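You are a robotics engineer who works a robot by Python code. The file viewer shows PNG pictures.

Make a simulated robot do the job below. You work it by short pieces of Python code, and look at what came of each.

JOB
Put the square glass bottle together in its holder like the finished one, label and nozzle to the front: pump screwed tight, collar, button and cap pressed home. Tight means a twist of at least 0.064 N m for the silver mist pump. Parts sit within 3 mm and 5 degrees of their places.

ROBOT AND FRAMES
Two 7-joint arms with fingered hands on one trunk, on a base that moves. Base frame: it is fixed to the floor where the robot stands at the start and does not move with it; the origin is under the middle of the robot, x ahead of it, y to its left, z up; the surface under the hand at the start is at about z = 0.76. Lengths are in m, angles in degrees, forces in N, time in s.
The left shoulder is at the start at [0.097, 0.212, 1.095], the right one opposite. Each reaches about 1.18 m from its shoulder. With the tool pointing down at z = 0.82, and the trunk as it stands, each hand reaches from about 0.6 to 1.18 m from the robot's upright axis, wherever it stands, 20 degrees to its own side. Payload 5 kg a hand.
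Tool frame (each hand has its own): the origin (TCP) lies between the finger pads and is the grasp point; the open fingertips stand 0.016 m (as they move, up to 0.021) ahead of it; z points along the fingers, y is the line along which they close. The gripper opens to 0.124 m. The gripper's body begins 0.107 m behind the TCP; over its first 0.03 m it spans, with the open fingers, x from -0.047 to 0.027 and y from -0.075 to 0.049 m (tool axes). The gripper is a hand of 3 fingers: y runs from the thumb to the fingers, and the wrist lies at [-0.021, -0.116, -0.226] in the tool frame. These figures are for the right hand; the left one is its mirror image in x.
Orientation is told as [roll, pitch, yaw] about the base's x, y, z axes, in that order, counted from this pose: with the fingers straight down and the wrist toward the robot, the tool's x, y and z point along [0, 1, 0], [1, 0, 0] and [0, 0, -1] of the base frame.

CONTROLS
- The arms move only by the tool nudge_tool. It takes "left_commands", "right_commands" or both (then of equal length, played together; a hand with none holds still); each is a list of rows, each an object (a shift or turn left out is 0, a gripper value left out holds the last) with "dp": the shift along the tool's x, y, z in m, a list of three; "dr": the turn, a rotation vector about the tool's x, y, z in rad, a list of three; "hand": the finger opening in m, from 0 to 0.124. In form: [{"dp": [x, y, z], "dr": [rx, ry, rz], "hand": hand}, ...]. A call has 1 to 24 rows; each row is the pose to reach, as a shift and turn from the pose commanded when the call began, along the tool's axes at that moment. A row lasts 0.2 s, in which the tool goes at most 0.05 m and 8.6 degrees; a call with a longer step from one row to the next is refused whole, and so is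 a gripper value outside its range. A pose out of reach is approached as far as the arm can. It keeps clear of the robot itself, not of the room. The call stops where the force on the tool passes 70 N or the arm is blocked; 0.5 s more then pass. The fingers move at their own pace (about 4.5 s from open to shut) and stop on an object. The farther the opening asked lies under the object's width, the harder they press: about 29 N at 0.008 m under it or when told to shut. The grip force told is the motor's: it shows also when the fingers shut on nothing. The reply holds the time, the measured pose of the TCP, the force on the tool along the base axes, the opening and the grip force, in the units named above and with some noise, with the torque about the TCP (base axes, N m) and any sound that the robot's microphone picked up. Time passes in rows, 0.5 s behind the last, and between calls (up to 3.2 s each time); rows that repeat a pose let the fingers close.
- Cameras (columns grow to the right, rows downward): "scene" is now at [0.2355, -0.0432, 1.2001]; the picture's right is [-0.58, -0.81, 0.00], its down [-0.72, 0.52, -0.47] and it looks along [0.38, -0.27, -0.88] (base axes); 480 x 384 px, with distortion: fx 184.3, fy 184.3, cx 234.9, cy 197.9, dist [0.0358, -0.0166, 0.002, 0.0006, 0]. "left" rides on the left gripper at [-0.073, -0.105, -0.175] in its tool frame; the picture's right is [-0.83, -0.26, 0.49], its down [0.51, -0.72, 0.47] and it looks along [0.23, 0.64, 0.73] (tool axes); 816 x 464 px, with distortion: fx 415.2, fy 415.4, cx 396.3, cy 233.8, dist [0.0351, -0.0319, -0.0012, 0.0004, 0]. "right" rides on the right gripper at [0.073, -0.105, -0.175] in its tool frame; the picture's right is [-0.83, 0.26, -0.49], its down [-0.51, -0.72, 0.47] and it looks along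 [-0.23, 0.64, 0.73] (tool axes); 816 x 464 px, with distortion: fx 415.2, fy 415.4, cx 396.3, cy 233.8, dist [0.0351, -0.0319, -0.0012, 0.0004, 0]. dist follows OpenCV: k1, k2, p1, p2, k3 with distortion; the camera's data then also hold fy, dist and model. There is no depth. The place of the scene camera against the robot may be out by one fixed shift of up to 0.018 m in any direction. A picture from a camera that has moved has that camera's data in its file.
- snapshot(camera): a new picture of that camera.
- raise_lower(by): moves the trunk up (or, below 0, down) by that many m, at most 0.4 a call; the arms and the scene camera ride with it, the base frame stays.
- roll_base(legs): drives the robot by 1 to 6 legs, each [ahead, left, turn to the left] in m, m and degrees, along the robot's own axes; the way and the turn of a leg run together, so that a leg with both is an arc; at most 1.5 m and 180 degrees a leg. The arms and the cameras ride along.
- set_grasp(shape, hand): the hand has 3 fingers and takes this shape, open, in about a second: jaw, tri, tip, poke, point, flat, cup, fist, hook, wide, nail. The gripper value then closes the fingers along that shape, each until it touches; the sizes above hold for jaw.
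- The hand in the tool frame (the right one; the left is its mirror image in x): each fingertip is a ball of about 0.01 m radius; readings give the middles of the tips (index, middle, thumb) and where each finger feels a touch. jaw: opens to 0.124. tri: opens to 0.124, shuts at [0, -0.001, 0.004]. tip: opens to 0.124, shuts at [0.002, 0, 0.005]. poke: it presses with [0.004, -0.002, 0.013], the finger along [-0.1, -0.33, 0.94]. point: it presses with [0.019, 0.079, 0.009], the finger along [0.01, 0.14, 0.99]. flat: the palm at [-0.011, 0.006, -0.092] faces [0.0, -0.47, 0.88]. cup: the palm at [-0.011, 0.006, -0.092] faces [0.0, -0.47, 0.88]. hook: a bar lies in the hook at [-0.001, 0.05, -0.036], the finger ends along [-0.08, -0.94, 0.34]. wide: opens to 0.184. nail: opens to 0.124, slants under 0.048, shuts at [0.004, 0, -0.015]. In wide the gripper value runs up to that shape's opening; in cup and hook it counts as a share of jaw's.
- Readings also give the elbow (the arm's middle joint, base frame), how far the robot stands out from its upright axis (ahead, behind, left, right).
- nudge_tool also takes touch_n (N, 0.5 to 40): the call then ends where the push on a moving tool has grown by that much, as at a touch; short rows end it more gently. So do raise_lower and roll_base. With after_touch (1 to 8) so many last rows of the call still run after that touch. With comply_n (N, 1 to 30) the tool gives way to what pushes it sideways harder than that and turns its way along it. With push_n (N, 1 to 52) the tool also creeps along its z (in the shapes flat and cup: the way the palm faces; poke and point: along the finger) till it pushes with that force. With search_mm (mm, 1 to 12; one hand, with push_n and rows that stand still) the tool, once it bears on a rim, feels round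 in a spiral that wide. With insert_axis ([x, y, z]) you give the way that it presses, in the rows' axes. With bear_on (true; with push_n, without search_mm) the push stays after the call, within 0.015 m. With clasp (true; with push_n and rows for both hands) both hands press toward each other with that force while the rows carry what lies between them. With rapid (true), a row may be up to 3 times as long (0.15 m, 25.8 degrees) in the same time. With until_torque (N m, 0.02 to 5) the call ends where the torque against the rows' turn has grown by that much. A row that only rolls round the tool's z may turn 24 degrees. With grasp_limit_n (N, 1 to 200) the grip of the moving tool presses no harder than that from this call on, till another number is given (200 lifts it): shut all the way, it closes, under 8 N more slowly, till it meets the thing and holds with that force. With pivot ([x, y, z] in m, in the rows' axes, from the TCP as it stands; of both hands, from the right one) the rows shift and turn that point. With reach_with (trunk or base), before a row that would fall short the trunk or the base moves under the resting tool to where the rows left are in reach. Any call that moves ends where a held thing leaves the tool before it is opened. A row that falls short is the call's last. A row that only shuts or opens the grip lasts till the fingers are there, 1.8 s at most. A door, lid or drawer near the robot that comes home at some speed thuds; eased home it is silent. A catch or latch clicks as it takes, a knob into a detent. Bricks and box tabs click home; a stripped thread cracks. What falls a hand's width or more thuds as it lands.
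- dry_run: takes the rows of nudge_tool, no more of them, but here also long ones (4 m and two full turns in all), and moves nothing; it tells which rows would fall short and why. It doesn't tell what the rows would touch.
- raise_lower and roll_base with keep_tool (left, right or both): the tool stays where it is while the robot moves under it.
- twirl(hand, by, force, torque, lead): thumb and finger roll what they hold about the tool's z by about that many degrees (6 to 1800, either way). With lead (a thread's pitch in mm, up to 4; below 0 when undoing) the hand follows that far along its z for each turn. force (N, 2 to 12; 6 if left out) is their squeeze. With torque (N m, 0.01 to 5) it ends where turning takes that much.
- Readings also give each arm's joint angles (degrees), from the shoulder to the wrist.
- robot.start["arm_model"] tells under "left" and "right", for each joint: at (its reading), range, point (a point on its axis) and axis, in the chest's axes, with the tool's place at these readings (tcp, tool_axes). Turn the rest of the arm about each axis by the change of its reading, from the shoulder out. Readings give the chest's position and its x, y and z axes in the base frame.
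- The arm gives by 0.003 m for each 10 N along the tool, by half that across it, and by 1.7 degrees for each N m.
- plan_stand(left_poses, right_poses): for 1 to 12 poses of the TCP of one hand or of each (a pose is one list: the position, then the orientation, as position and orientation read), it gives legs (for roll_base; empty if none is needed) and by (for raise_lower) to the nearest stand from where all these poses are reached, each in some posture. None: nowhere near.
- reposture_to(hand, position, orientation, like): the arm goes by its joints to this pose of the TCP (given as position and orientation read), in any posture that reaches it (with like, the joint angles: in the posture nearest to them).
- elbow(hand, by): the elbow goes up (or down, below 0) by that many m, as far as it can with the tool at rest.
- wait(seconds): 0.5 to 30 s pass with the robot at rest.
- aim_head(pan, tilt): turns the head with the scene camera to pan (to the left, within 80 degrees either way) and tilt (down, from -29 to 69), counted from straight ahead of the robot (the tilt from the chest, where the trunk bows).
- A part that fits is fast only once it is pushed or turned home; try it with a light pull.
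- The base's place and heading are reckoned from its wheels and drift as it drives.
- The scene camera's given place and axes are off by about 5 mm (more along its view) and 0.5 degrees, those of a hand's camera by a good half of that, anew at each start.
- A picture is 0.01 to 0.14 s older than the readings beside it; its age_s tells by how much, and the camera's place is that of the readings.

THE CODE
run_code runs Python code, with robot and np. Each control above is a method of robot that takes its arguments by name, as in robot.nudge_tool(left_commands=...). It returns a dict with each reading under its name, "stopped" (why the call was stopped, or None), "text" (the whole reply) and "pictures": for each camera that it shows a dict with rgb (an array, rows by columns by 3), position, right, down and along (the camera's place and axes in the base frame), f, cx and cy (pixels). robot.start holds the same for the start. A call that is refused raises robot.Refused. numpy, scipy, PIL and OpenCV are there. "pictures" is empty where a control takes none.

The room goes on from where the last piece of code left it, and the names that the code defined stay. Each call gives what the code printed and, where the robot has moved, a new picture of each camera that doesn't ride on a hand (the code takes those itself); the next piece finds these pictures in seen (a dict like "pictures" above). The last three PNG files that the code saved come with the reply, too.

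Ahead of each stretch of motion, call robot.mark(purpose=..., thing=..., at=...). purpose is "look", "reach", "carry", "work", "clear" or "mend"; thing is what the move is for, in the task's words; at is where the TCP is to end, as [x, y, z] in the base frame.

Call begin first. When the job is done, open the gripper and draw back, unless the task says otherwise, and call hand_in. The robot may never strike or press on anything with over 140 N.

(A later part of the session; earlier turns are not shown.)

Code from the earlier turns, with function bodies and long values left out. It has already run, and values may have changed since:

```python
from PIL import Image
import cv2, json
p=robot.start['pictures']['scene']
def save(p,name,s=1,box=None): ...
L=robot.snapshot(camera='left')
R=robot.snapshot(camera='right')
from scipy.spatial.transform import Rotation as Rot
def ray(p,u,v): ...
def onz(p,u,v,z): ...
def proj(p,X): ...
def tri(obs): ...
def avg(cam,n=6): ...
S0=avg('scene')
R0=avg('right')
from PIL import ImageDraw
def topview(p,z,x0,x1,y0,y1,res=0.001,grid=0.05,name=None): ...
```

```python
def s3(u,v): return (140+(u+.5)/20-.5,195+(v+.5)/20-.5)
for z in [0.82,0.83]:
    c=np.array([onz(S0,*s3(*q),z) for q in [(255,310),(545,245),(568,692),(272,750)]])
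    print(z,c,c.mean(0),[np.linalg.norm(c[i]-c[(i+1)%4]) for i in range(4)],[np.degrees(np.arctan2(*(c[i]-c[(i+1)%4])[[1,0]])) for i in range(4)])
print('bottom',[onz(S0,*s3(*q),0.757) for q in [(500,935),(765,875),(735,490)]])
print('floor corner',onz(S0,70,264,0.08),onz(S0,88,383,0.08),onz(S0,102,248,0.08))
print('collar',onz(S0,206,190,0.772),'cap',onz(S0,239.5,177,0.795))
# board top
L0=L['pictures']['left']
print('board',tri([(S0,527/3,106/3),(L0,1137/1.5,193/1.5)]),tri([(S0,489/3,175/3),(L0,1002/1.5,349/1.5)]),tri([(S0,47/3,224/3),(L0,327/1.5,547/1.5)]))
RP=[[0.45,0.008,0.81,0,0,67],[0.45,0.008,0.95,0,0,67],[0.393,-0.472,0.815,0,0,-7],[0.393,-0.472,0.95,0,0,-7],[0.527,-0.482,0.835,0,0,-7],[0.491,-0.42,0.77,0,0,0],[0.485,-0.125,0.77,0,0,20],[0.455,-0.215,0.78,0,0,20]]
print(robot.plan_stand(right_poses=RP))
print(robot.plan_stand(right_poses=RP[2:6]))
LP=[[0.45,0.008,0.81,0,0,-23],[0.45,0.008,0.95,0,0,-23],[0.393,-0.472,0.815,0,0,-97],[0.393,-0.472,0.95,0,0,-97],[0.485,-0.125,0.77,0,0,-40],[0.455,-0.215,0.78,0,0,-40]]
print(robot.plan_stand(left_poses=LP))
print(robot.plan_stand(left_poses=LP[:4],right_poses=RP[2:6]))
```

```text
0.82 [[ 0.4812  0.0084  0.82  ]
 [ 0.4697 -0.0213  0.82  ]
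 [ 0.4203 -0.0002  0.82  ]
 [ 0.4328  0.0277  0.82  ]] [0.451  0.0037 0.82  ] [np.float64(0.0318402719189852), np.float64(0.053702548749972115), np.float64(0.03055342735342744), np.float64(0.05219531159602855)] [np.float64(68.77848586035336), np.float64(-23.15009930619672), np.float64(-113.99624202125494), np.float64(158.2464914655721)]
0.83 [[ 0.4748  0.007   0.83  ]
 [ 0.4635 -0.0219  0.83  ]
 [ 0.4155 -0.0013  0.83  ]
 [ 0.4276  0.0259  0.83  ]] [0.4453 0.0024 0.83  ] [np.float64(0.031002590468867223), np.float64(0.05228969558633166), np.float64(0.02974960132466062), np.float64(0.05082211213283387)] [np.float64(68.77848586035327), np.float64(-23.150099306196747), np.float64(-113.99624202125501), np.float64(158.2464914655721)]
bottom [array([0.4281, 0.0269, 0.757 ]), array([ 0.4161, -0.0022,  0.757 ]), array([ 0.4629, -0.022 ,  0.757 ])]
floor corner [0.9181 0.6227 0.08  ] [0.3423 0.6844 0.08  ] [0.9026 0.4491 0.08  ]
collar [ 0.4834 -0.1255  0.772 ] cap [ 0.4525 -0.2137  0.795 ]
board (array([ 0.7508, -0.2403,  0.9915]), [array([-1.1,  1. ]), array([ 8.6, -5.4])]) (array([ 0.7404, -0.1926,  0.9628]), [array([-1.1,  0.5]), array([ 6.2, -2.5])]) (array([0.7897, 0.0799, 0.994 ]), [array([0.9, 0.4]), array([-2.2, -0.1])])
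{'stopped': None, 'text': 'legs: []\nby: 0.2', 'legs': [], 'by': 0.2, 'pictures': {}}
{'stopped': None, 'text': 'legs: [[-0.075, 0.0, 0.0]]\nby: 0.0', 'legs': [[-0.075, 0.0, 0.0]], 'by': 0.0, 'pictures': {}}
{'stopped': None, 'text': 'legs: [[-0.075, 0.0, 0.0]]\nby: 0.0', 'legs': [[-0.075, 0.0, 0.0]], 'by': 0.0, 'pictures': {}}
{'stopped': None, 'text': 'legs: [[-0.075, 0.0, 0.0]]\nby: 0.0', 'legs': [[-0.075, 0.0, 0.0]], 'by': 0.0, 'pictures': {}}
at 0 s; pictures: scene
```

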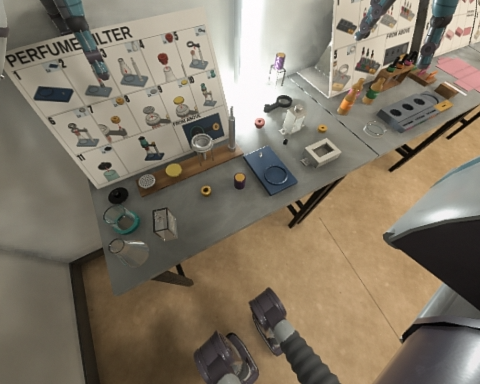

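```python
from scipy.optimize import least_squares
AM=robot.start['arm_model']
B0=np.array([[0,1,0],[1,0,0],[0,0,-1.]]).T
def Rof(o): return Rot.from_euler('xyz',o,degrees=True).as_matrix()@B0
def oof(Rm): return Rot.from_matrix(Rm@B0.T).as_euler('xyz',degrees=True)
def fk(h,q):
    m=AM[h];Rm=np.eye(3);t=np.zeros(3);pts=[]
    for i in range(7):
        a=np.array(m['axis'][i]);a=a/np.linalg.norm(a);p=np.array(m['point'][i])
        pts.append(Rm@p+t)
        Ri=Rot.from_rotvec(a*np.radians(q[i]-m['at'][i])).as_matrix()
        t=Rm@(p-Ri@p)+t;Rm=Rm@Ri
    return Rm@np.array(m['tcp'])+t,Rm@np.array(m['tool_axes']).T,np.array(pts)
CP=np.array(robot.start['chest position']);CA=np.array(robot.start['chest axes']).T
def chest(st):
    Z=Rot.from_euler('z',st[2],degrees=True).as_matrix()
    return Z@CP+[st[0],st[1],st[3]],Z@CA
def ik(h,pos,o,st,q0,w=0.002):
    cp,ca=chest(st);pt=ca.T@(np.array(pos)-cp);Rt=ca.T@Rof(o)
    rg=np.array(AM[h]['range']);mid=rg.mean(1);hw=(rg[:,1]-rg[:,0])/2
    def f(q):
        p,Rm,_=fk(h,q)
        return np.r_[(p-pt)*5,Rot.from_matrix(Rm@Rt.T).as_rotvec(),w*((q-mid)/hw)**3*5,w*(q-q0)/100]
    r=least_squares(f,np.clip(q0,rg[:,0]+.1,rg[:,1]-.1),bounds=(rg[:,0],rg[:,1]),max_nfev=60)
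    p,Rm,pts=fk(h,r.x)
    return r.x,np.linalg.norm(r.fun[:6]),np.min(hw-abs(r.x-mid)),ca@pts[3]+cp
for h in ['left','right']:
    p,Rm,pts=fk(h,AM[h]['at']);print(CA@p+CP,oof(CA@Rm),pts@CA.T+CP)
for st in [(-0.1,0,0,0),(-0.2,0,0,0),(-0.2,0,0,0.1),(-0.2,-0.15,0,0),(-0.2,-0.15,0,0.1)]:
    print('stand',st)
    for h,PP in [('right',RP),('left',LP)]:
        for P in PP:
            q,e,mg,el=ik(h,P[:3],P[3:],st,np.array(AM[h]['at']))
            print(' ',h,P,np.round(q),round(e,3),round(mg),np.round(el,2))
```

```text
[ 0.7497 -0.0538  1.0044] [0.0107 0.016  0.0156] [[ 0.0975  0.1277  1.0959]
 [ 0.0975  0.2115  1.0959]
 [ 0.2282  0.2488  1.0498]
 [ 0.5476  0.3095  0.9619]
 [ 0.5994  0.2008  1.0441]
 [ 0.634  -0.0326  1.2299]
 [ 0.667  -0.0325  1.186 ]]
[ 0.4242 -0.5728  1.0061] [0.0688 0.008  0.054 ] [[ 0.0975 -0.1282  1.0959]
 [ 0.0975 -0.2119  1.0959]
 [ 0.0237 -0.3107  1.1693]
 [-0.1191 -0.5617  1.3425]
 [ 0.0207 -0.5941  1.3175]
 [ 0.3085 -0.5945  1.2316]
 [ 0.3415 -0.5944  1.1877]]
stand (-0.1, 0, 0, 0)
  right [0.45, 0.008, 0.81, 0, 0, 67] [102.  46. -73. 132.  68. -65.  16.] 0.0 12 [ 0.33 -0.53  0.96]
  right [0.45, 0.008, 0.95, 0, 0, 67] [-25. 135.  69. 131.  94. -42.  20.] 0.0 12 [ 0.32 -0.53  1.26]
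  right [0.393, -0.472, 0.815, 0, 0, -7] [ 83. 110. -65. 139.  54. -44.  59.] 0.0 5 [-0.09 -0.67  1.2 ]
  right [0.393, -0.472, 0.95, 0, 0, -7] [ 95. 113. -53. 139.  78. -58.  44.] 0.0 5 [-0.13 -0.66  1.19]
  right [0.527, -0.482, 0.835, 0, 0, -7] [ 47.  96. -20. 124.  62. -53.  51.] 0.0 20 [ 0.02 -0.69  1.14]
  right [0.491, -0.42, 0.77, 0, 0, 0] [ 62.  92. -42. 130.  51. -51.  54.] 0.0 14 [ 0.02 -0.69  1.1 ]
  right [0.485, -0.125, 0.77, 0, 0, 20] [ 97.  59. -74. 138.  42. -74.  59.] 0.0 6 [ 0.24 -0.6   0.97]
  right [0.455, -0.215, 0.78, 0, 0, 20] [ 69.  69. -43. 142.  47. -72.  46.] 0.0 2 [ 0.13 -0.65  0.95]
  left [0.45, 0.008, 0.81, 0, 0, -23] [111.  44. -85. 140.  44. -83.  73.] 0.0 4 [0.36 0.51 1.01]
  left [0.45, 0.008, 0.95, 0, 0, -23] [128.  43. -80. 139.  65. -86.  73.] 0.0 5 [0.37 0.51 1.12]
  left [0.393, -0.472, 0.815, 0, 0, -97] [112. -12. -84.  87.  76. -61.  -0.] 0.0 11 [0.45 0.08 0.99]
  left [0.393, -0.472, 0.95, 0, 0, -97] [125. -12. -80.  86.  88. -63.   2.] 0.0 11 [0.46 0.08 1.1 ]
  left [0.485, -0.125, 0.77, 0, 0, -40] [106.  28. -84. 125.  43. -76.  57.] 0.0 19 [0.41 0.41 0.95]
  left [0.455, -0.215, 0.78, 0, 0, -40] [111.  16. -89. 121.  43. -78.  66.] 0.0 23 [0.45 0.31 0.98]
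stand (-0.2, 0, 0, 0)
  right [0.45, 0.008, 0.81, 0, 0, 67] [103.  42. -71. 117.  74. -64.   5.] 0.0 27 [ 0.25 -0.51  0.96]
  right [0.45, 0.008, 0.95, 0, 0, 67] [-30. 138.  71. 117. 102. -43.   5.] 0.0 9 [ 0.25 -0.51  1.24]
  right [0.393, -0.472, 0.815, 0, 0, -7] [ 52. 101. -31. 128.  57. -48.  58.] 0.0 16 [-0.09 -0.69  1.17]
  right [0.393, -0.472, 0.95, 0, 0, -7] [ 63. 104. -24. 128.  76. -58.  47.] 0.0 16 [-0.12 -0.68  1.2 ]
  right [0.527, -0.482, 0.835, 0, 0, -7] [ -2. 109.  23. 111.  67. -43.  54.] 0.0 33 [ 0.03 -0.66  1.21]
  right [0.491, -0.42, 0.77, 0, 0, 0] [ 68.  76. -38. 118.  54. -62.  41.] 0.0 26 [-0.   -0.67  0.99]
  right [0.485, -0.125, 0.77, 0, 0, 20] [ 98.  53. -71. 124.  47. -71.  50.] 0.0 20 [ 0.18 -0.58  0.96]
  right [0.455, -0.215, 0.78, 0, 0, 20] [ 89.  65. -61. 128.  52. -67.  42.] 0.0 16 [ 0.09 -0.63  0.97]
  left [0.45, 0.008, 0.81, 0, 0, -23] [106.  41. -76. 127.  46. -80.  60.] 0.0 17 [0.26 0.5  0.97]
  left [0.45, 0.008, 0.95, 0, 0, -23] [124.  42. -77. 126.  64. -82.  61.] 0.0 18 [0.28 0.5  1.09]
  left [0.393, -0.472, 0.815, 0, 0, -97] [113. -12. -82.  73.  84. -61. -15.] 0.0 11 [0.35 0.07 1.  ]
  left [0.393, -0.472, 0.95, 0, 0, -97] [124. -13. -78.  73.  93. -65. -13.] 0.0 10 [0.36 0.07 1.09]
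  left [0.485, -0.125, 0.77, 0, 0, -40] [103.  26. -77. 112.  47. -72.  43.] 0.0 32 [0.31 0.39 0.93]
  left [0.455, -0.215, 0.78, 0, 0, -40] [109.  17. -83. 109.  46. -73.  53.] 0.0 35 [0.35 0.32 0.96]
stand (-0.2, 0, 0, 0.1)
  right [0.45, 0.008, 0.81, 0, 0, 67] [ 93.  41. -71. 114.  66. -59.   1.] 0.0 30 [ 0.23 -0.5   1.  ]
  right [0.45, 0.008, 0.95, 0, 0, 67] [-36. 139.  66. 118.  91. -37.  10.] 0.0 8 [ 0.27 -0.5   1.3 ]
  right [0.393, -0.472, 0.815, 0, 0, -7] [ 63.  93. -50. 125.  44. -46.  62.] 0.0 19 [-0.08 -0.69  1.2 ]
  right [0.393, -0.472, 0.95, 0, 0, -7] [ 53. 103. -28. 129.  62. -49.  56.] 0.0 15 [-0.1  -0.68  1.29]
  right [0.527, -0.482, 0.835, 0, 0, -7] [ 65.  73. -36. 108.  51. -60.  41.] 0.0 36 [ 0.   -0.66  1.07]
  right [0.491, -0.42, 0.77, 0, 0, 0] [ 71.  75. -53. 113.  45. -52.  47.] 0.0 31 [ 0.   -0.67  1.08]
  right [0.485, -0.125, 0.77, 0, 0, 20] [ 82.  50. -64. 120.  36. -67.  46.] 0.0 24 [ 0.15 -0.56  0.98]
  right [0.455, -0.215, 0.78, 0, 0, 20] [ 79.  63. -62. 124.  42. -60.  43.] 0.0 20 [ 0.08 -0.62  1.03]
  left [0.45, 0.008, 0.81, 0, 0, -23] [ 92.  40. -74. 123.  35. -76.  56.] 0.0 21 [0.22 0.49 0.99]
  left [0.45, 0.008, 0.95, 0, 0, -23] [114.  42. -80. 127.  52. -79.  62.] 0.0 17 [0.27 0.51 1.13]
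  left [0.393, -0.472, 0.815, 0, 0, -97] [104. -13. -83.  70.  78. -58. -19.] 0.0 10 [0.33 0.07 1.03]
  left [0.393, -0.472, 0.95, 0, 0, -97] [116. -12. -81.  74.  86. -62. -14.] 0.0 11 [0.35 0.07 1.12]
  left [0.485, -0.125, 0.77, 0, 0, -40] [ 91.  25. -74. 108.  38. -68.  38.] 0.0 36 [0.27 0.38 0.95]
  left [0.455, -0.215, 0.78, 0, 0, -40] [ 97.  16. -82. 105.  36. -70.  48.] 0.0 39 [0.31 0.31 0.97]
stand (-0.2, -0.15, 0, 0)
  right [0.45, 0.008, 0.81, 0, 0, 67] [107.  25. -76. 110.  66. -65.  16.] 0.0 34 [ 0.33 -0.53  0.96]
  right [0.45, 0.008, 0.95, 0, 0, 67] [119.  24. -73. 109.  78. -70.  18.] 0.0 35 [ 0.35 -0.53  1.06]
  right [0.393, -0.472, 0.815, 0, 0, -7] [ -4. 109.  24. 138.  48. -58.  85.] 0.0 6 [ 0.03 -0.81  1.21]
  right [0.393, -0.472, 0.95, 0, 0, -7] [ 17. 111.  23. 137.  70. -62.  73.] 0.0 7 [-0.01 -0.8   1.26]
  right [0.527, -0.482, 0.835, 0, 0, -7] [-16. 119.  39. 119.  58. -51.  76.] 0.0 25 [ 0.11 -0.77  1.23]
  right [0.491, -0.42, 0.77, 0, 0, 0] [ 90.  65. -62. 124.  44. -73.  59.] 0.0 20 [ 0.09 -0.78  0.98]
  right [0.485, -0.125, 0.77, 0, 0, 20] [-46. 147.  68. 119.  48. -60.  82.] 0.0 0 [ 0.31 -0.6   1.14]
  right [0.455, -0.215, 0.78, 0, 0, 20] [-38. 136.  59. 127.  47. -55.  81.] 0.0 11 [ 0.26 -0.67  1.18]
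  left [0.45, 0.008, 0.81, 0, 0, -23] [ 90.  58. -57. 130.  52. -75.  43.] 0.0 14 [0.14 0.45 0.95]
  left [0.45, 0.008, 0.95, 0, 0, -23] [110.  59. -61. 129.  68. -81.  44.] 0.0 15 [0.17 0.45 1.04]
  left [0.393, -0.472, 0.815, 0, 0, -97] [109.   5. -78.  94.  82. -65. -13.] 0.0 28 [0.36 0.07 0.97]
  left [0.393, -0.472, 0.95, 0, 0, -97] [120.   4. -74.  94.  91. -70. -10.] 0.0 27 [0.38 0.06 1.06]
  left [0.485, -0.125, 0.77, 0, 0, -40] [ 96.  43. -68. 119.  53. -69.  32.] 0.0 25 [0.23 0.36 0.93]
  left [0.455, -0.215, 0.78, 0, 0, -40] [104.  35. -77. 120.  49. -71.  44.] 0.0 24 [0.28 0.3  0.95]
stand (-0.2, -0.15, 0, 0.1)
  right [0.45, 0.008, 0.81, 0, 0, 67] [ 97.  25. -77. 107.  58. -62.  12.] 0.0 37 [ 0.3  -0.53  0.99]
  right [0.45, 0.008, 0.95, 0, 0, 67] [111.  25. -76. 110.  70. -66.  17.] 0.0 34 [ 0.33 -0.53  1.09]
  right [0.393, -0.472, 0.815, 0, 0, -7] [ 64.  75. -46. 134.  34. -71.  68.] 0.0 10 [-0.01 -0.82  1.07]
  right [0.393, -0.472, 0.95, 0, 0, -7] [  3. 109.  23. 138.  53. -59.  81.] 0.0 6 [ 0.02 -0.81  1.32]
  right [0.527, -0.482, 0.835, 0, 0, -7] [ 85.  66. -59. 117.  42. -70.  59.] 0.0 27 [ 0.08 -0.79  1.06]
  right [0.491, -0.42, 0.77, 0, 0, 0] [ 81.  63. -64. 120.  35. -66.  61.] 0.0 24 [ 0.08 -0.77  1.03]
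  right [0.485, -0.125, 0.77, 0, 0, 20] [ 93.  35. -78. 115.  32. -74.  60.] 0.0 29 [ 0.25 -0.61  0.98]
  right [0.455, -0.215, 0.78, 0, 0, 20] [ 84.  45. -67. 123.  32. -74.  52.] 0.0 21 [ 0.17 -0.68  0.96]
  left [0.45, 0.008, 0.81, 0, 0, -23] [ 81.  57. -60. 126.  42. -67.  43.] 0.0 18 [0.11 0.45 1.01]
  left [0.45, 0.008, 0.95, 0, 0, -23] [ 90.  56. -51. 130.  55. -80.  41.] 0.0 14 [0.15 0.44 1.04]
  left [0.393, -0.472, 0.815, 0, 0, -97] [101.   5. -80.  91.  75. -62. -17.] 0.0 28 [0.33 0.07 1.  ]
  left [0.393, -0.472, 0.95, 0, 0, -97] [112.   5. -77.  94.  84. -66. -11.] 0.0 28 [0.37 0.07 1.09]
  left [0.485, -0.125, 0.77, 0, 0, -40] [ 83.  40. -63. 115.  44. -65.  26.] 0.0 29 [0.19 0.35 0.94]
  left [0.455, -0.215, 0.78, 0, 0, -40] [ 89.  33. -73. 116.  39. -69.  38.] 0.0 28 [0.24 0.29 0.96]
at 0 s; pictures: none, as the robot has not moved
```

```python
def plane2(p,a,b):
    o,d1=ray(p,*a);o,d2=ray(p,*b);n=np.cross(d1,d2);return o,n/np.linalg.norm(n)
o,n=plane2(S0,(10/3,158/3),(612/3,20/3))
for uv in [(500/1.5,372/1.5),(590/1.5,322/1.5),(900/1.5,168/1.5),(1220/1.5,6/1.5)]:
    oo,d=ray(L0,*uv);print(oo+d*((o-oo)@n)/(d@n))
ST=dict(robot.start)
def upd(r):
    for k,v in r.items():
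        if k!='pictures': ST[k]=v
    return r
CMD={h:(np.array(ST[h+'_position']),Rof(ST[h+'_orientation'])) for h in ['left','right']}
def pose(h): return np.array(ST[h+'_position']),Rof(ST[h+'_orientation'])
from scipy.spatial.transform import Slerp
def path(h,wps,step=0.04,astep=7.5,smooth=0.0,start=None,n=None):
    """wps: list of (pos,orient[,hand]); gives a list of (pos,R,hand)"""
    p0,R0_=start if start else CMD[h]
    P=[np.array(p0)]+[np.array(w[0],float) for w in wps]
    Rs=[R0_]+[(Rof(w[1]) if np.ndim(w[1])==1 else w[1]) for w in wps]
    H=[w[2] if len(w)>2 else None for w in wps]
    c=[0]
    for i in range(len(wps)):
        c.append(c[-1]+max(np.linalg.norm(P[i+1]-P[i])/step,np.degrees(Rot.from_matrix(Rs[i+1]@Rs[i].T).magnitude())/astep,1e-3))
    c=np.array(c);N=n or int(np.ceil(c[-1]));sl=Slerp(c,Rot.from_matrix(Rs));P=np.array(P)
    f=lambda s: np.array([np.interp(s,c,P[:,k]) for k in range(3)])
    out=[]
    for s in np.linspace(0,c[-1],N+1)[1:]:
        w=min(smooth,s,c[-1]-s)
        p=f(np.linspace(s-w,s+w,9)).mean(1)
        i=min(np.searchsorted(c,s-1e-9)-1,len(H)-1)
        out.append((p,sl(min(s,c[-1])).as_matrix(),H[i]))
    return out
def torows(h,pl):
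    p0,R0_=CMD[h];rows=[]
    for p,Rm,hd in pl:
        r={'dp':[float(x) for x in R0_.T@(p-p0)],'dr':[float(x) for x in Rot.from_matrix(R0_.T@Rm).as_rotvec()]}
        if hd is not None: r['hand']=float(hd)
        rows.append(r)
    return rows
pl=path('left',[([0.745,-0.054,1.09],[0,0,-5]),([0.62,0.05,1.09],[0,0,-35]),([0.60,0.28,1.05],[0,0,-70])],smooth=1)
print(robot.dry_run(left_commands=torows('left',pl))['text'])
print([np.round(p[0],3) for p in pl])
```

```text
[ 0.7912 -0.0428  1.0268]
[ 0.7896 -0.0807  1.0256]
[ 0.7762 -0.1852  1.0252]
[ 0.7671 -0.2679  1.0244]
every row is in reach
left fingertips at the last pose, as now bent (base frame): [[0.616, 0.211, 1.047], [0.639, 0.218, 1.046], [0.575, 0.348, 1.049]]
[array([ 0.748, -0.054,  1.041]), array([ 0.741, -0.05 ,  1.072]), array([ 0.724, -0.037,  1.088]), array([ 0.697, -0.014,  1.09 ]), array([0.669, 0.01 , 1.09 ]), array([0.641, 0.034, 1.09 ]), array([0.623, 0.063, 1.087]), array([0.616, 0.097, 1.082]), array([0.613, 0.134, 1.075]), array([0.61 , 0.17 , 1.069]), array([0.606, 0.207, 1.063]), array([0.603, 0.243, 1.056]), array([0.6 , 0.28, 1.05])]
at 0 s; pictures: scene
```

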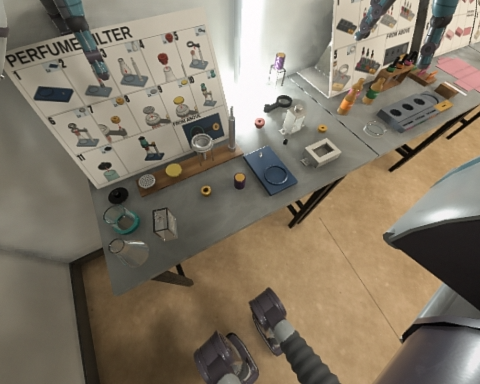

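```python
for i in range(3):
    r=robot.snapshot(camera='right');q=r['pictures']['right'];print(q['position'],q['along'],list(r.keys()))
def show(r,hs=('left','right')):
    print('t',r.get('t'),'stopped:',r.get('stopped'))
    for line in r['text'].split('\n'):
        k=line.split(':')[0]
        if k in('t','trunk travel left (down, up)','stands out','chest axes','head pan, tilt'): continue
        if (k.startswith('left') and 'left' not in hs) or (k.startswith('right') and 'right' not in hs): continue
        print('  ',line)
def go(left=None,right=None,quiet=False,**kw):
    a={};pls={h:list(p) for h,p in (('left',left),('right',right)) if p}
    n=max(len(p) for p in pls.values())
    for h,p in pls.items():
        p+= [p[-1]]*(n-len(p));a[h+'_commands']=torows(h,p)
    r=upd(robot.nudge_tool(**a,**kw))
    for h,p in pls.items():
        if r['stopped'] or 'push_n' in kw or 'comply_n' in kw: CMD[h]=pose(h)
        else: CMD[h]=(p[-1][0].copy(),p[-1][1].copy())
    if not quiet: show(r,tuple(pls))
    return r
robot.mark(purpose='clear',thing='instruction board under the left hand',at=[0.745,-0.054,1.075])
r=go(left=path('left',[([0.7496,-0.054,1.04],[0,0,0]),([0.745,-0.054,1.075],[0,0,-5])]))
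if ST['left_position'][2]>1.065:
    robot.mark(purpose='reach',thing='square glass bottle (stand for the job)',at=[0.225,-0.65,1.006])
    r=upd(robot.roll_base(legs=[[-0.2,-0.08,0]]));show(r)
    for h in CMD: CMD[h]=pose(h)
R1=avg('right');L1=avg('left');S1=avg('scene')
save(R1,'r.png',1.5);save(L1,'l.png',1.5);save(S1,'s.png',2.5)
```

```text
[ 0.3192 -0.5005  1.1805] [ 0.6408 -0.2306 -0.7323] ['stopped', 'text', 'taken', 'pictures']
[ 0.3192 -0.5005  1.1805] [ 0.6408 -0.2306 -0.7323] ['stopped', 'text', 'taken', 'pictures']
[ 0.3192 -0.5005  1.1805] [ 0.6408 -0.2306 -0.7323] ['stopped', 'text', 'taken', 'pictures']
t 0.9 stopped: None
   left_position: [0.7423, -0.0541, 1.0748]
   left_orientation: [0.3, 0.0, -5.0]
   left_force: [-0.3, -0.2, -0.1]
   left_moment: [0.01, 0.0, -0.01]
   left_width: 0.1238
   left_grip_force: 0.1
   left_shape: jaw
   left_fingertips: [[-0.0087, 0.0709, 0.0038], [0.0157, 0.0722, 0.005], [-0.0003, -0.0718, 0.0019]]
   left_joint angles: [117.3, 18.2, -53.4, 105.1, 51.1, -111.6, 59.9]
   left_elbow: [0.5577, 0.335, 1.0497]
   left joints allow a turn about the tool's z of: [210.0, -140.0]
   robot x, y, heading: [-0.002, 0.0017, -0.0]
   chest position: [0.0809, 0.0001, 1.1077]
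t 3.2 stopped: None
   left_position: [0.5459, -0.1319, 1.0751]
   left_orientation: [0.0, 0.1, -5.0]
   left_force: [-0.2, 0.7, -1.0]
   left_moment: [0.01, 0.0, -0.05]
   left_width: 0.1238
   left_grip_force: 0.1
   left_shape: jaw
   left_fingertips: [[-0.0087, 0.0709, 0.0038], [0.0157, 0.0722, 0.005], [-0.0003, -0.0718, 0.0019]]
   left_joint angles: [117.1, 18.2, -53.2, 105.1, 51.1, -111.5, 59.9]
   left_elbow: [0.3587, 0.2568, 1.0492]
   right_position: [0.2271, -0.6505, 1.0062]
   right_orientation: [0.2, -0.1, 0.0]
   right_force: [-0.1, -0.7, 0.0]
   right_moment: [-0.02, -0.02, -0.04]
   right_width: 0.1237
   right_grip_force: 0.0
   right_shape: jaw
   right_fingertips: [[0.0088, 0.0707, 0.0043], [-0.0156, 0.0719, 0.0053], [-0.0006, -0.0716, 0.0025]]
   right_joint angles: [80.9, 136.5, -52.1, 129.7, 116.7, -36.4, -0.3]
   right_elbow: [-0.3191, -0.6399, 1.3416]
   robot x, y, heading: [-0.2003, -0.0735, -0.1]
   chest position: [-0.1161, -0.0762, 1.1073]
at 3 s; pictures: scene, r.png, l.png, s.png
```

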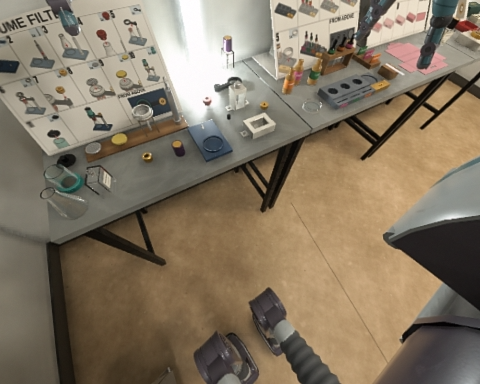

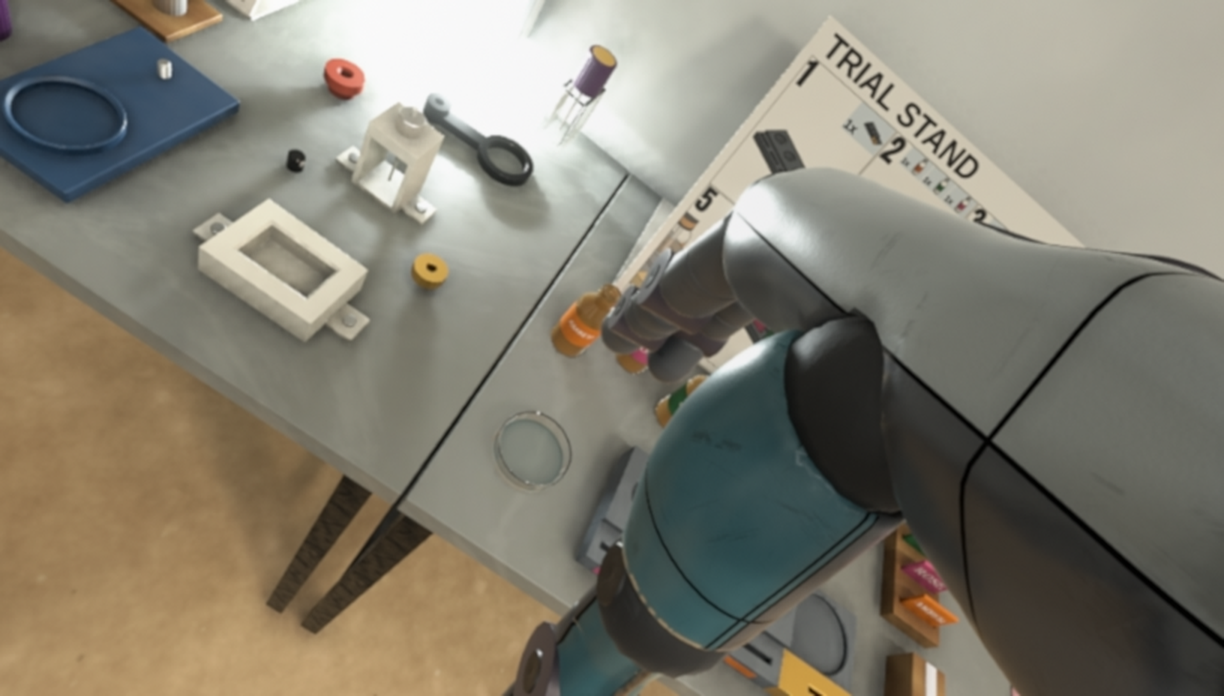

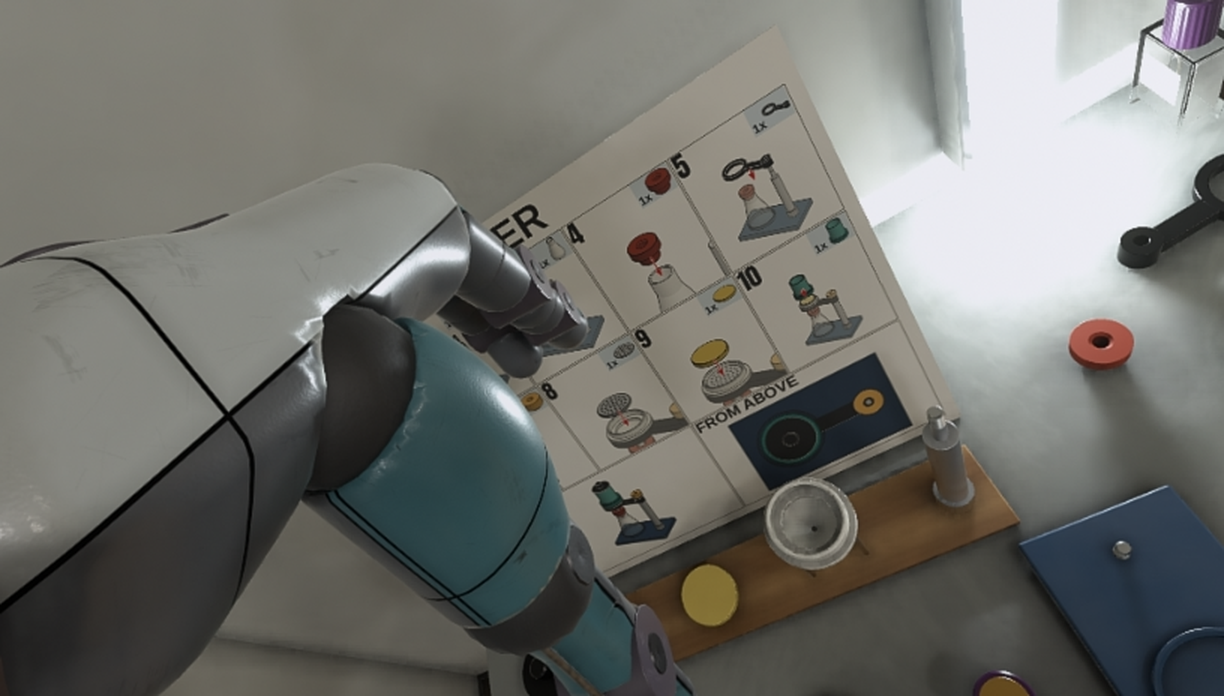

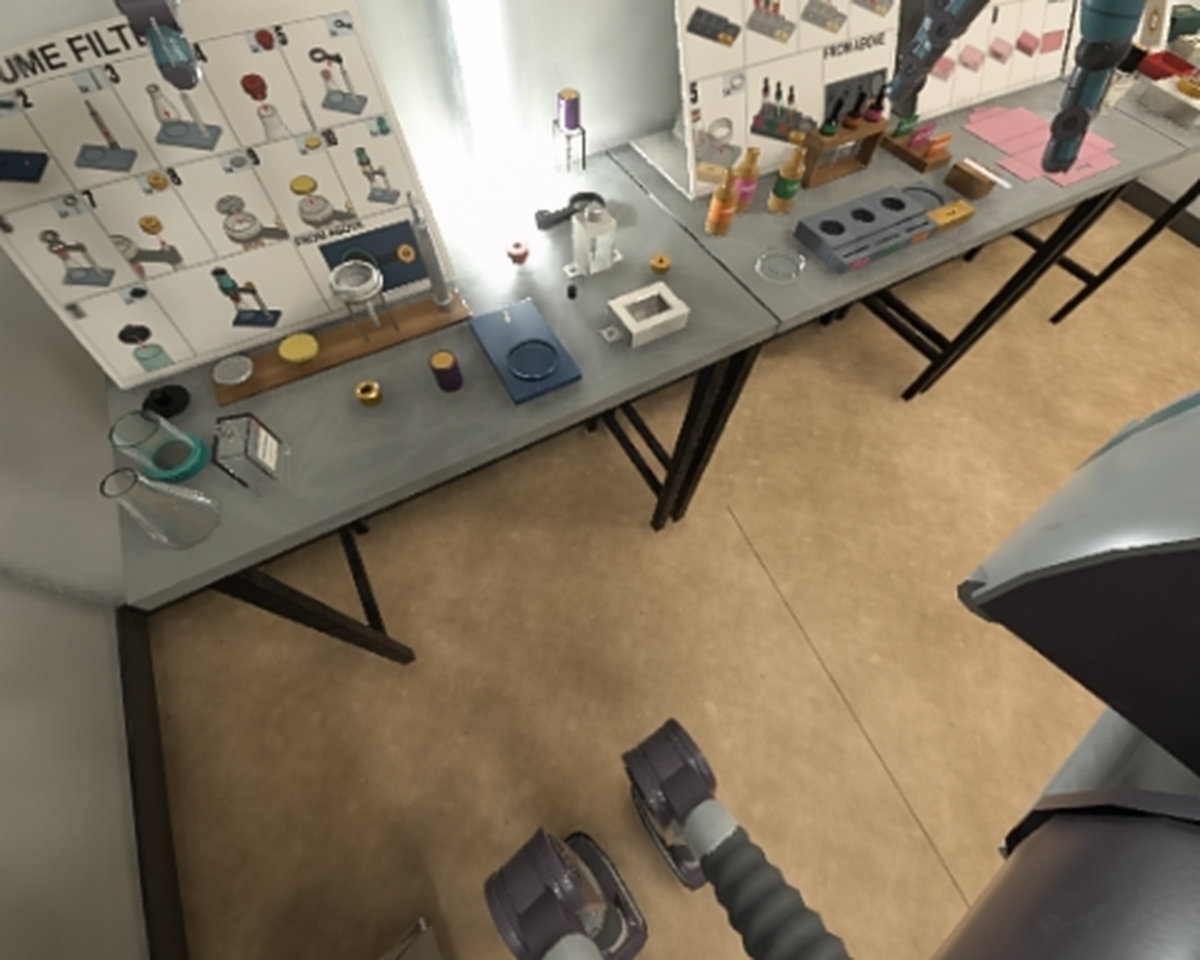

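```python
def camR(p): 
    M=np.array([p['right'],p['down'],p['along']]).T
    return Rot.from_matrix(M).as_matrix()
LOG=[]
def camtool(p,h,st):
    t=np.array(st[h+'_position']);Rm=Rof(st[h+'_orientation'])
    cp=np.array(st['chest position']);ca=np.array(st['chest axes']).T
    pf,Rf,_=fk(h,st[h+'_joint angles'])
    return Rm.T@(p['position']-t),Rot.from_matrix(Rm.T@camR(p)).as_rotvec(degrees=True),ca@pf+cp-t
print(camtool(R0,'right',robot.start),camtool(R1,'right',ST),sep='\n')
print(camtool(L0,'left',robot.start),camtool(L1,'left',ST),sep='\n')
print(S1['position'],onz(S1,410/2.5,940/2.5,0.0))
save(R1,'r.png',7,(120,55,310,235));save(L1,'l.png',9,(726,0,816,100));save(S1,'s.png',20,(75,155,125,205))
```

```text
(array([ 0.0718, -0.1049, -0.1741]), array([-31.9397,  48.6466, 144.2379]), array([-0.0003, -0.001 , -0.0002]))
(array([ 0.0742, -0.1044, -0.1749]), array([-31.9132,  48.5768, 144.1085]), array([-0.0005,  0.0019, -0.0005]))
(array([-0.073 , -0.1051, -0.1747]), array([ -31.7886,  -48.5718, -144.1881]), array([0.0001, 0.0007, 0.001 ]))
(array([-0.0727, -0.1052, -0.1753]), array([ -31.8355,  -48.8471, -144.1257]), array([ 0.0002,  0.0015, -0.0002]))
[ 0.0381 -0.1207  1.2   ] [-0.0348  0.3512  0.    ]
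at 3 s; pictures: r.png, l.png, s.png
```

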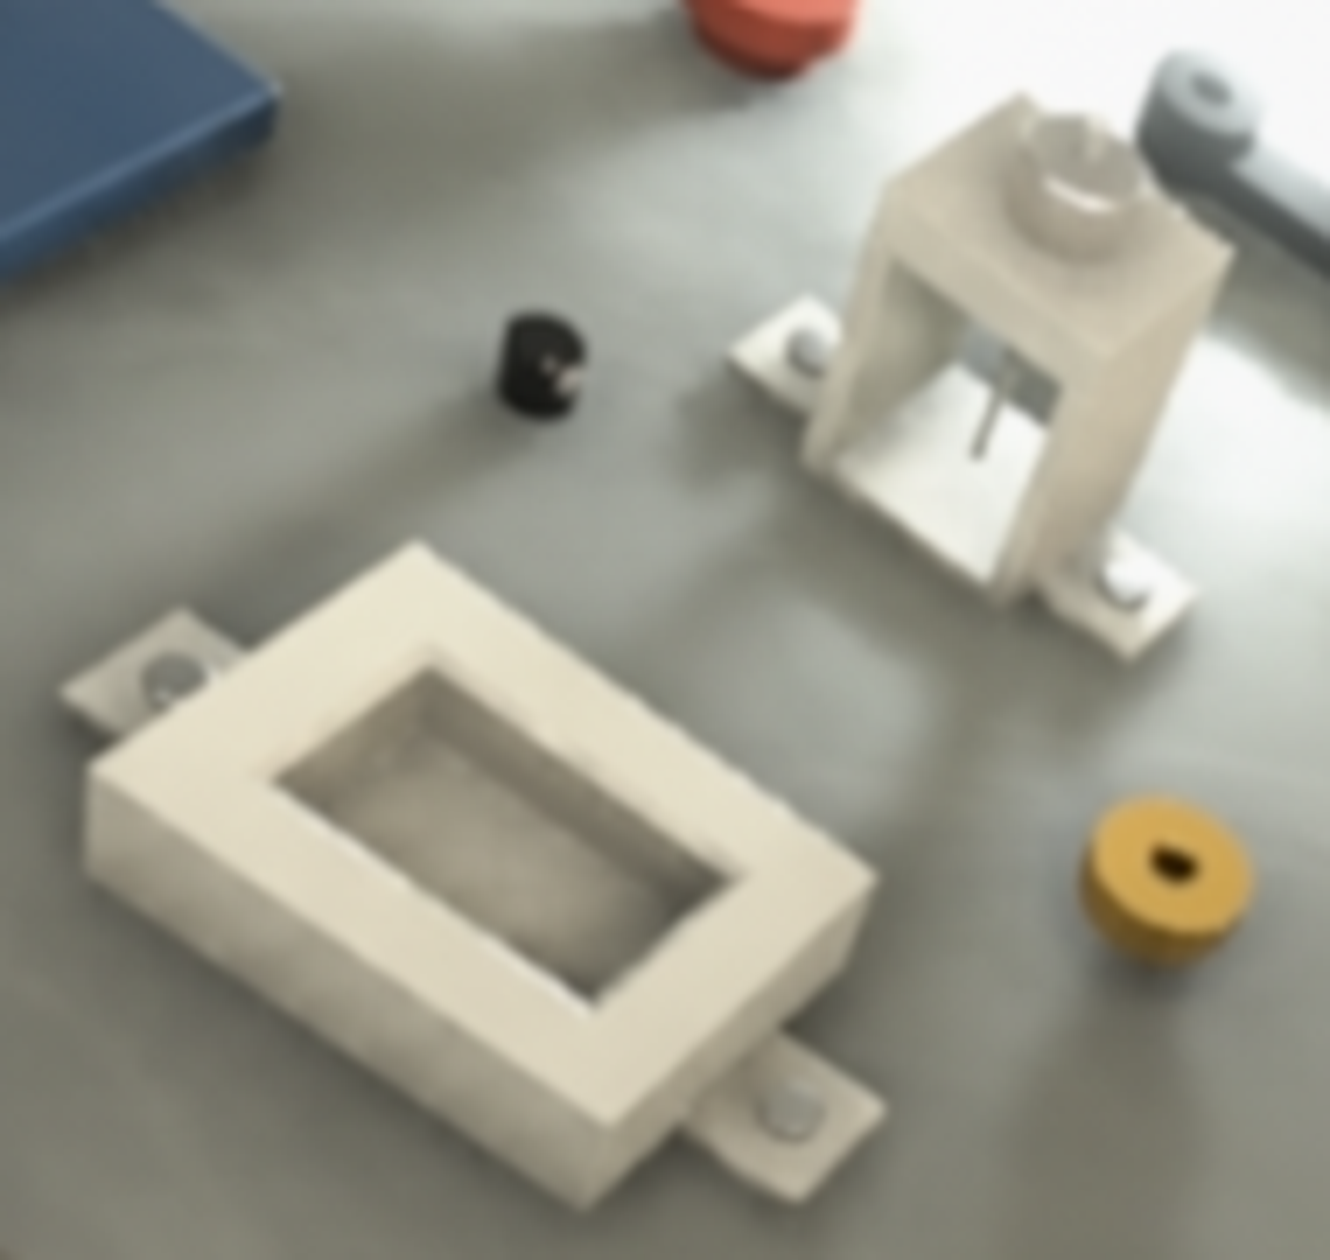

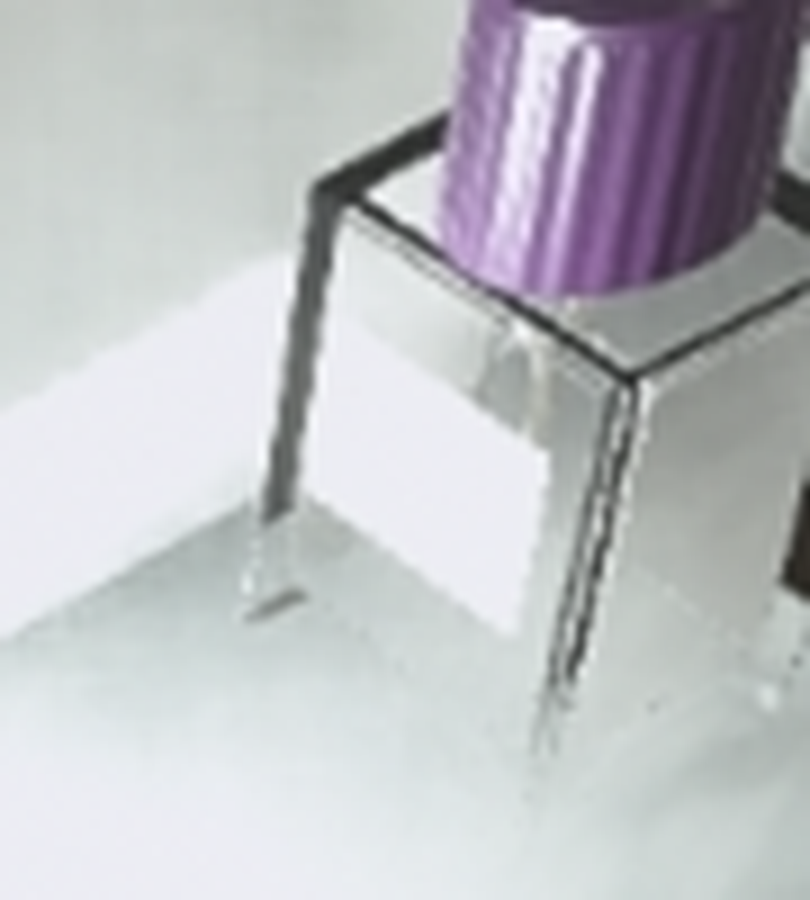

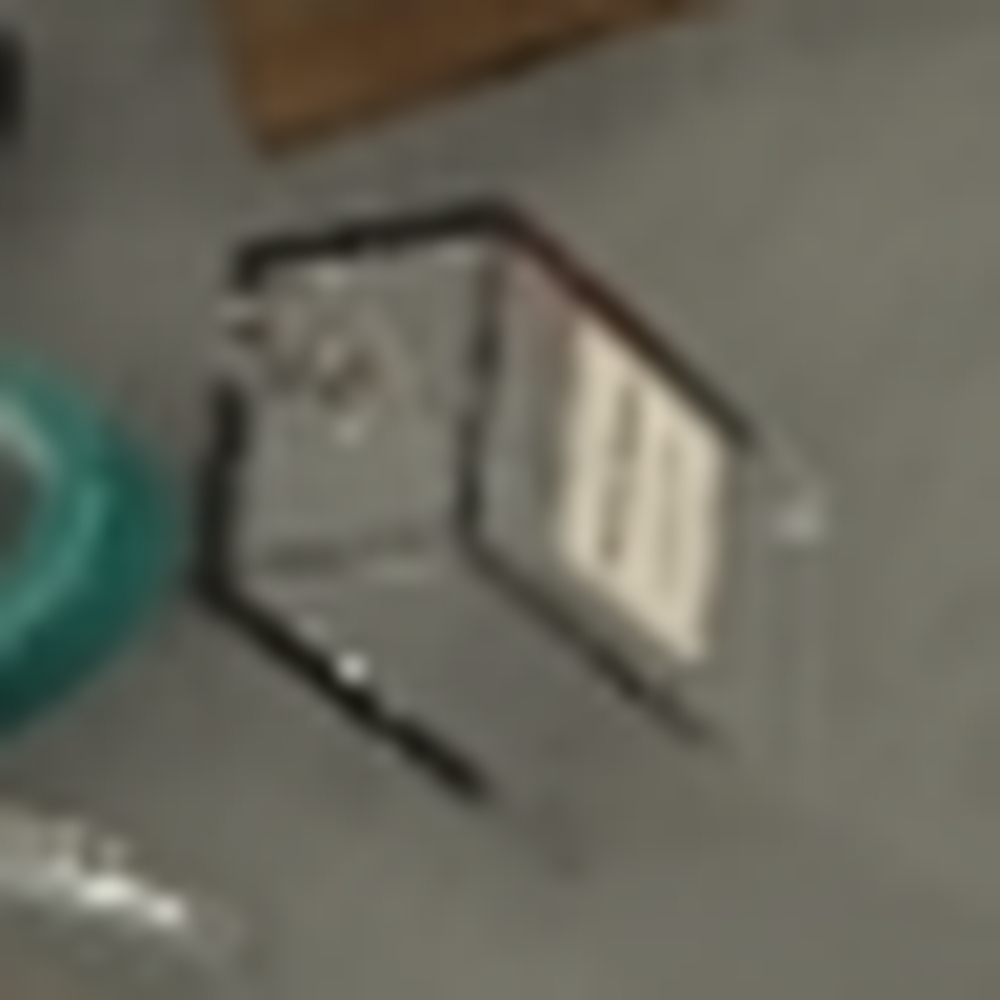

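```python
CT={'left':[],'right':[]}
def logct(p,h,st=None):
    st=st or ST
    t=np.array(st[h+'_position']);Rm=Rof(st[h+'_orientation'])
    CT[h].append((Rm.T@(p['position']-t),Rm.T@camR(p),camR(p).T@(t-p['position'])))
logct(R0,'right',robot.start);logct(L0,'left',robot.start);logct(R1,'right');logct(L1,'left')
def tcp(p,h):
    Rc=Rot.from_matrix([c[1] for c in CT[h]]).mean().as_matrix();tc=np.mean([c[2] for c in CT[h]],0)
    return p['position']+camR(p)@tc,camR(p)@Rc.T
V={'R0':R0,'R1':R1,'L0':L0,'L1':L1,'S0':S0,'S1':S1}
def look(k,n=6):
    for c,h in (('R','right'),('L','left'),('S','scene')):
        p=avg(h,n);V[c+str(k)]=p;p['st']=dict(ST)
        if c!='S':
            logct(p,h);t,Rm=tcp(p,h);print(h,'tcp',t,oof(Rm).round(2),'cmd',CMD[h][0],oof(CMD[h][1]).round(2))
CMD['left']=tcp(L1,'left');CMD['right']=tcp(R1,'right')
pl=path('left',[([0.39,0.22,1.01],[0,0,-45])],n=10)
pr=path('right',[([0.33,-0.48,0.99],[0,0,20])],n=10)
print(robot.dry_run(left_commands=torows('left',pl),right_commands=torows('right',pr))['text'])
robot.mark(purpose='reach',thing='square glass bottle',at=[0.445,0.002,0.81])
r=go(left=pl,right=pr)
look(2)
save(V['R2'],'r.png',1.5);save(V['L2'],'l.png',1.5)
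```

```text
every row is in reach
left fingertips at the last pose, as now bent (base frame): [[0.433, 0.164, 1.006], [0.452, 0.181, 1.005], [0.339, 0.271, 1.008]]
right fingertips at the last pose, as now bent (base frame): [[0.392, -0.449, 0.985], [0.402, -0.472, 0.984], [0.261, -0.506, 0.987]]
t 5.8 stopped: None
   left_position: [0.3908, 0.2202, 1.0138]
   left_orientation: [0.2, 0.1, -45.0]
   left_force: [0.1, 0.6, -0.5]
   left_moment: [-0.01, 0.0, 0.02]
   left_width: 0.1238
   left_grip_force: 0.1
   left_shape: jaw
   left_fingertips: [[-0.0087, 0.0709, 0.0038], [0.0157, 0.0722, 0.005], [-0.0003, -0.0718, 0.0019]]
   left_joint angles: [97.5, 76.7, -37.8, 126.0, 97.6, -76.5, 3.2]
   left_elbow: [0.0297, 0.5938, 1.0553]
   right_position: [0.3272, -0.484, 0.9879]
   right_orientation: [-0.1, 0.2, 20.2]
   right_force: [0.3, -0.5, 0.2]
   right_moment: [0.04, 0.01, 0.01]
   right_width: 0.1237
   right_grip_force: 0.0
   right_shape: jaw
   right_fingertips: [[0.0088, 0.0707, 0.0043], [-0.0156, 0.0719, 0.0053], [-0.0006, -0.0716, 0.0025]]
   right_joint angles: [59.5, 122.6, -24.0, 133.6, 108.0, -36.0, 10.0]
   right_elbow: [-0.167, -0.7028, 1.3345]
   left joints allow a turn about the tool's z of: [180.0, -150.0]
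   right joints allow a turn about the tool's z of: [160.0, -120.0]
   robot x, y, heading: [-0.2004, -0.0736, -0.1]
   chest position: [-0.1172, -0.079, 1.1063]
right tcp [ 0.3267 -0.4819  0.987 ] [-0.    0.11 20.2 ] cmd [ 0.33 -0.48  0.99] [ 0.  0. 20.]
left tcp [0.3896 0.2196 1.0138] [  0.06  -0.04 -45.03] cmd [0.39 0.22 1.01] [  0.   0. -45.]
at 6 s; pictures: scene, r.png, l.png
```

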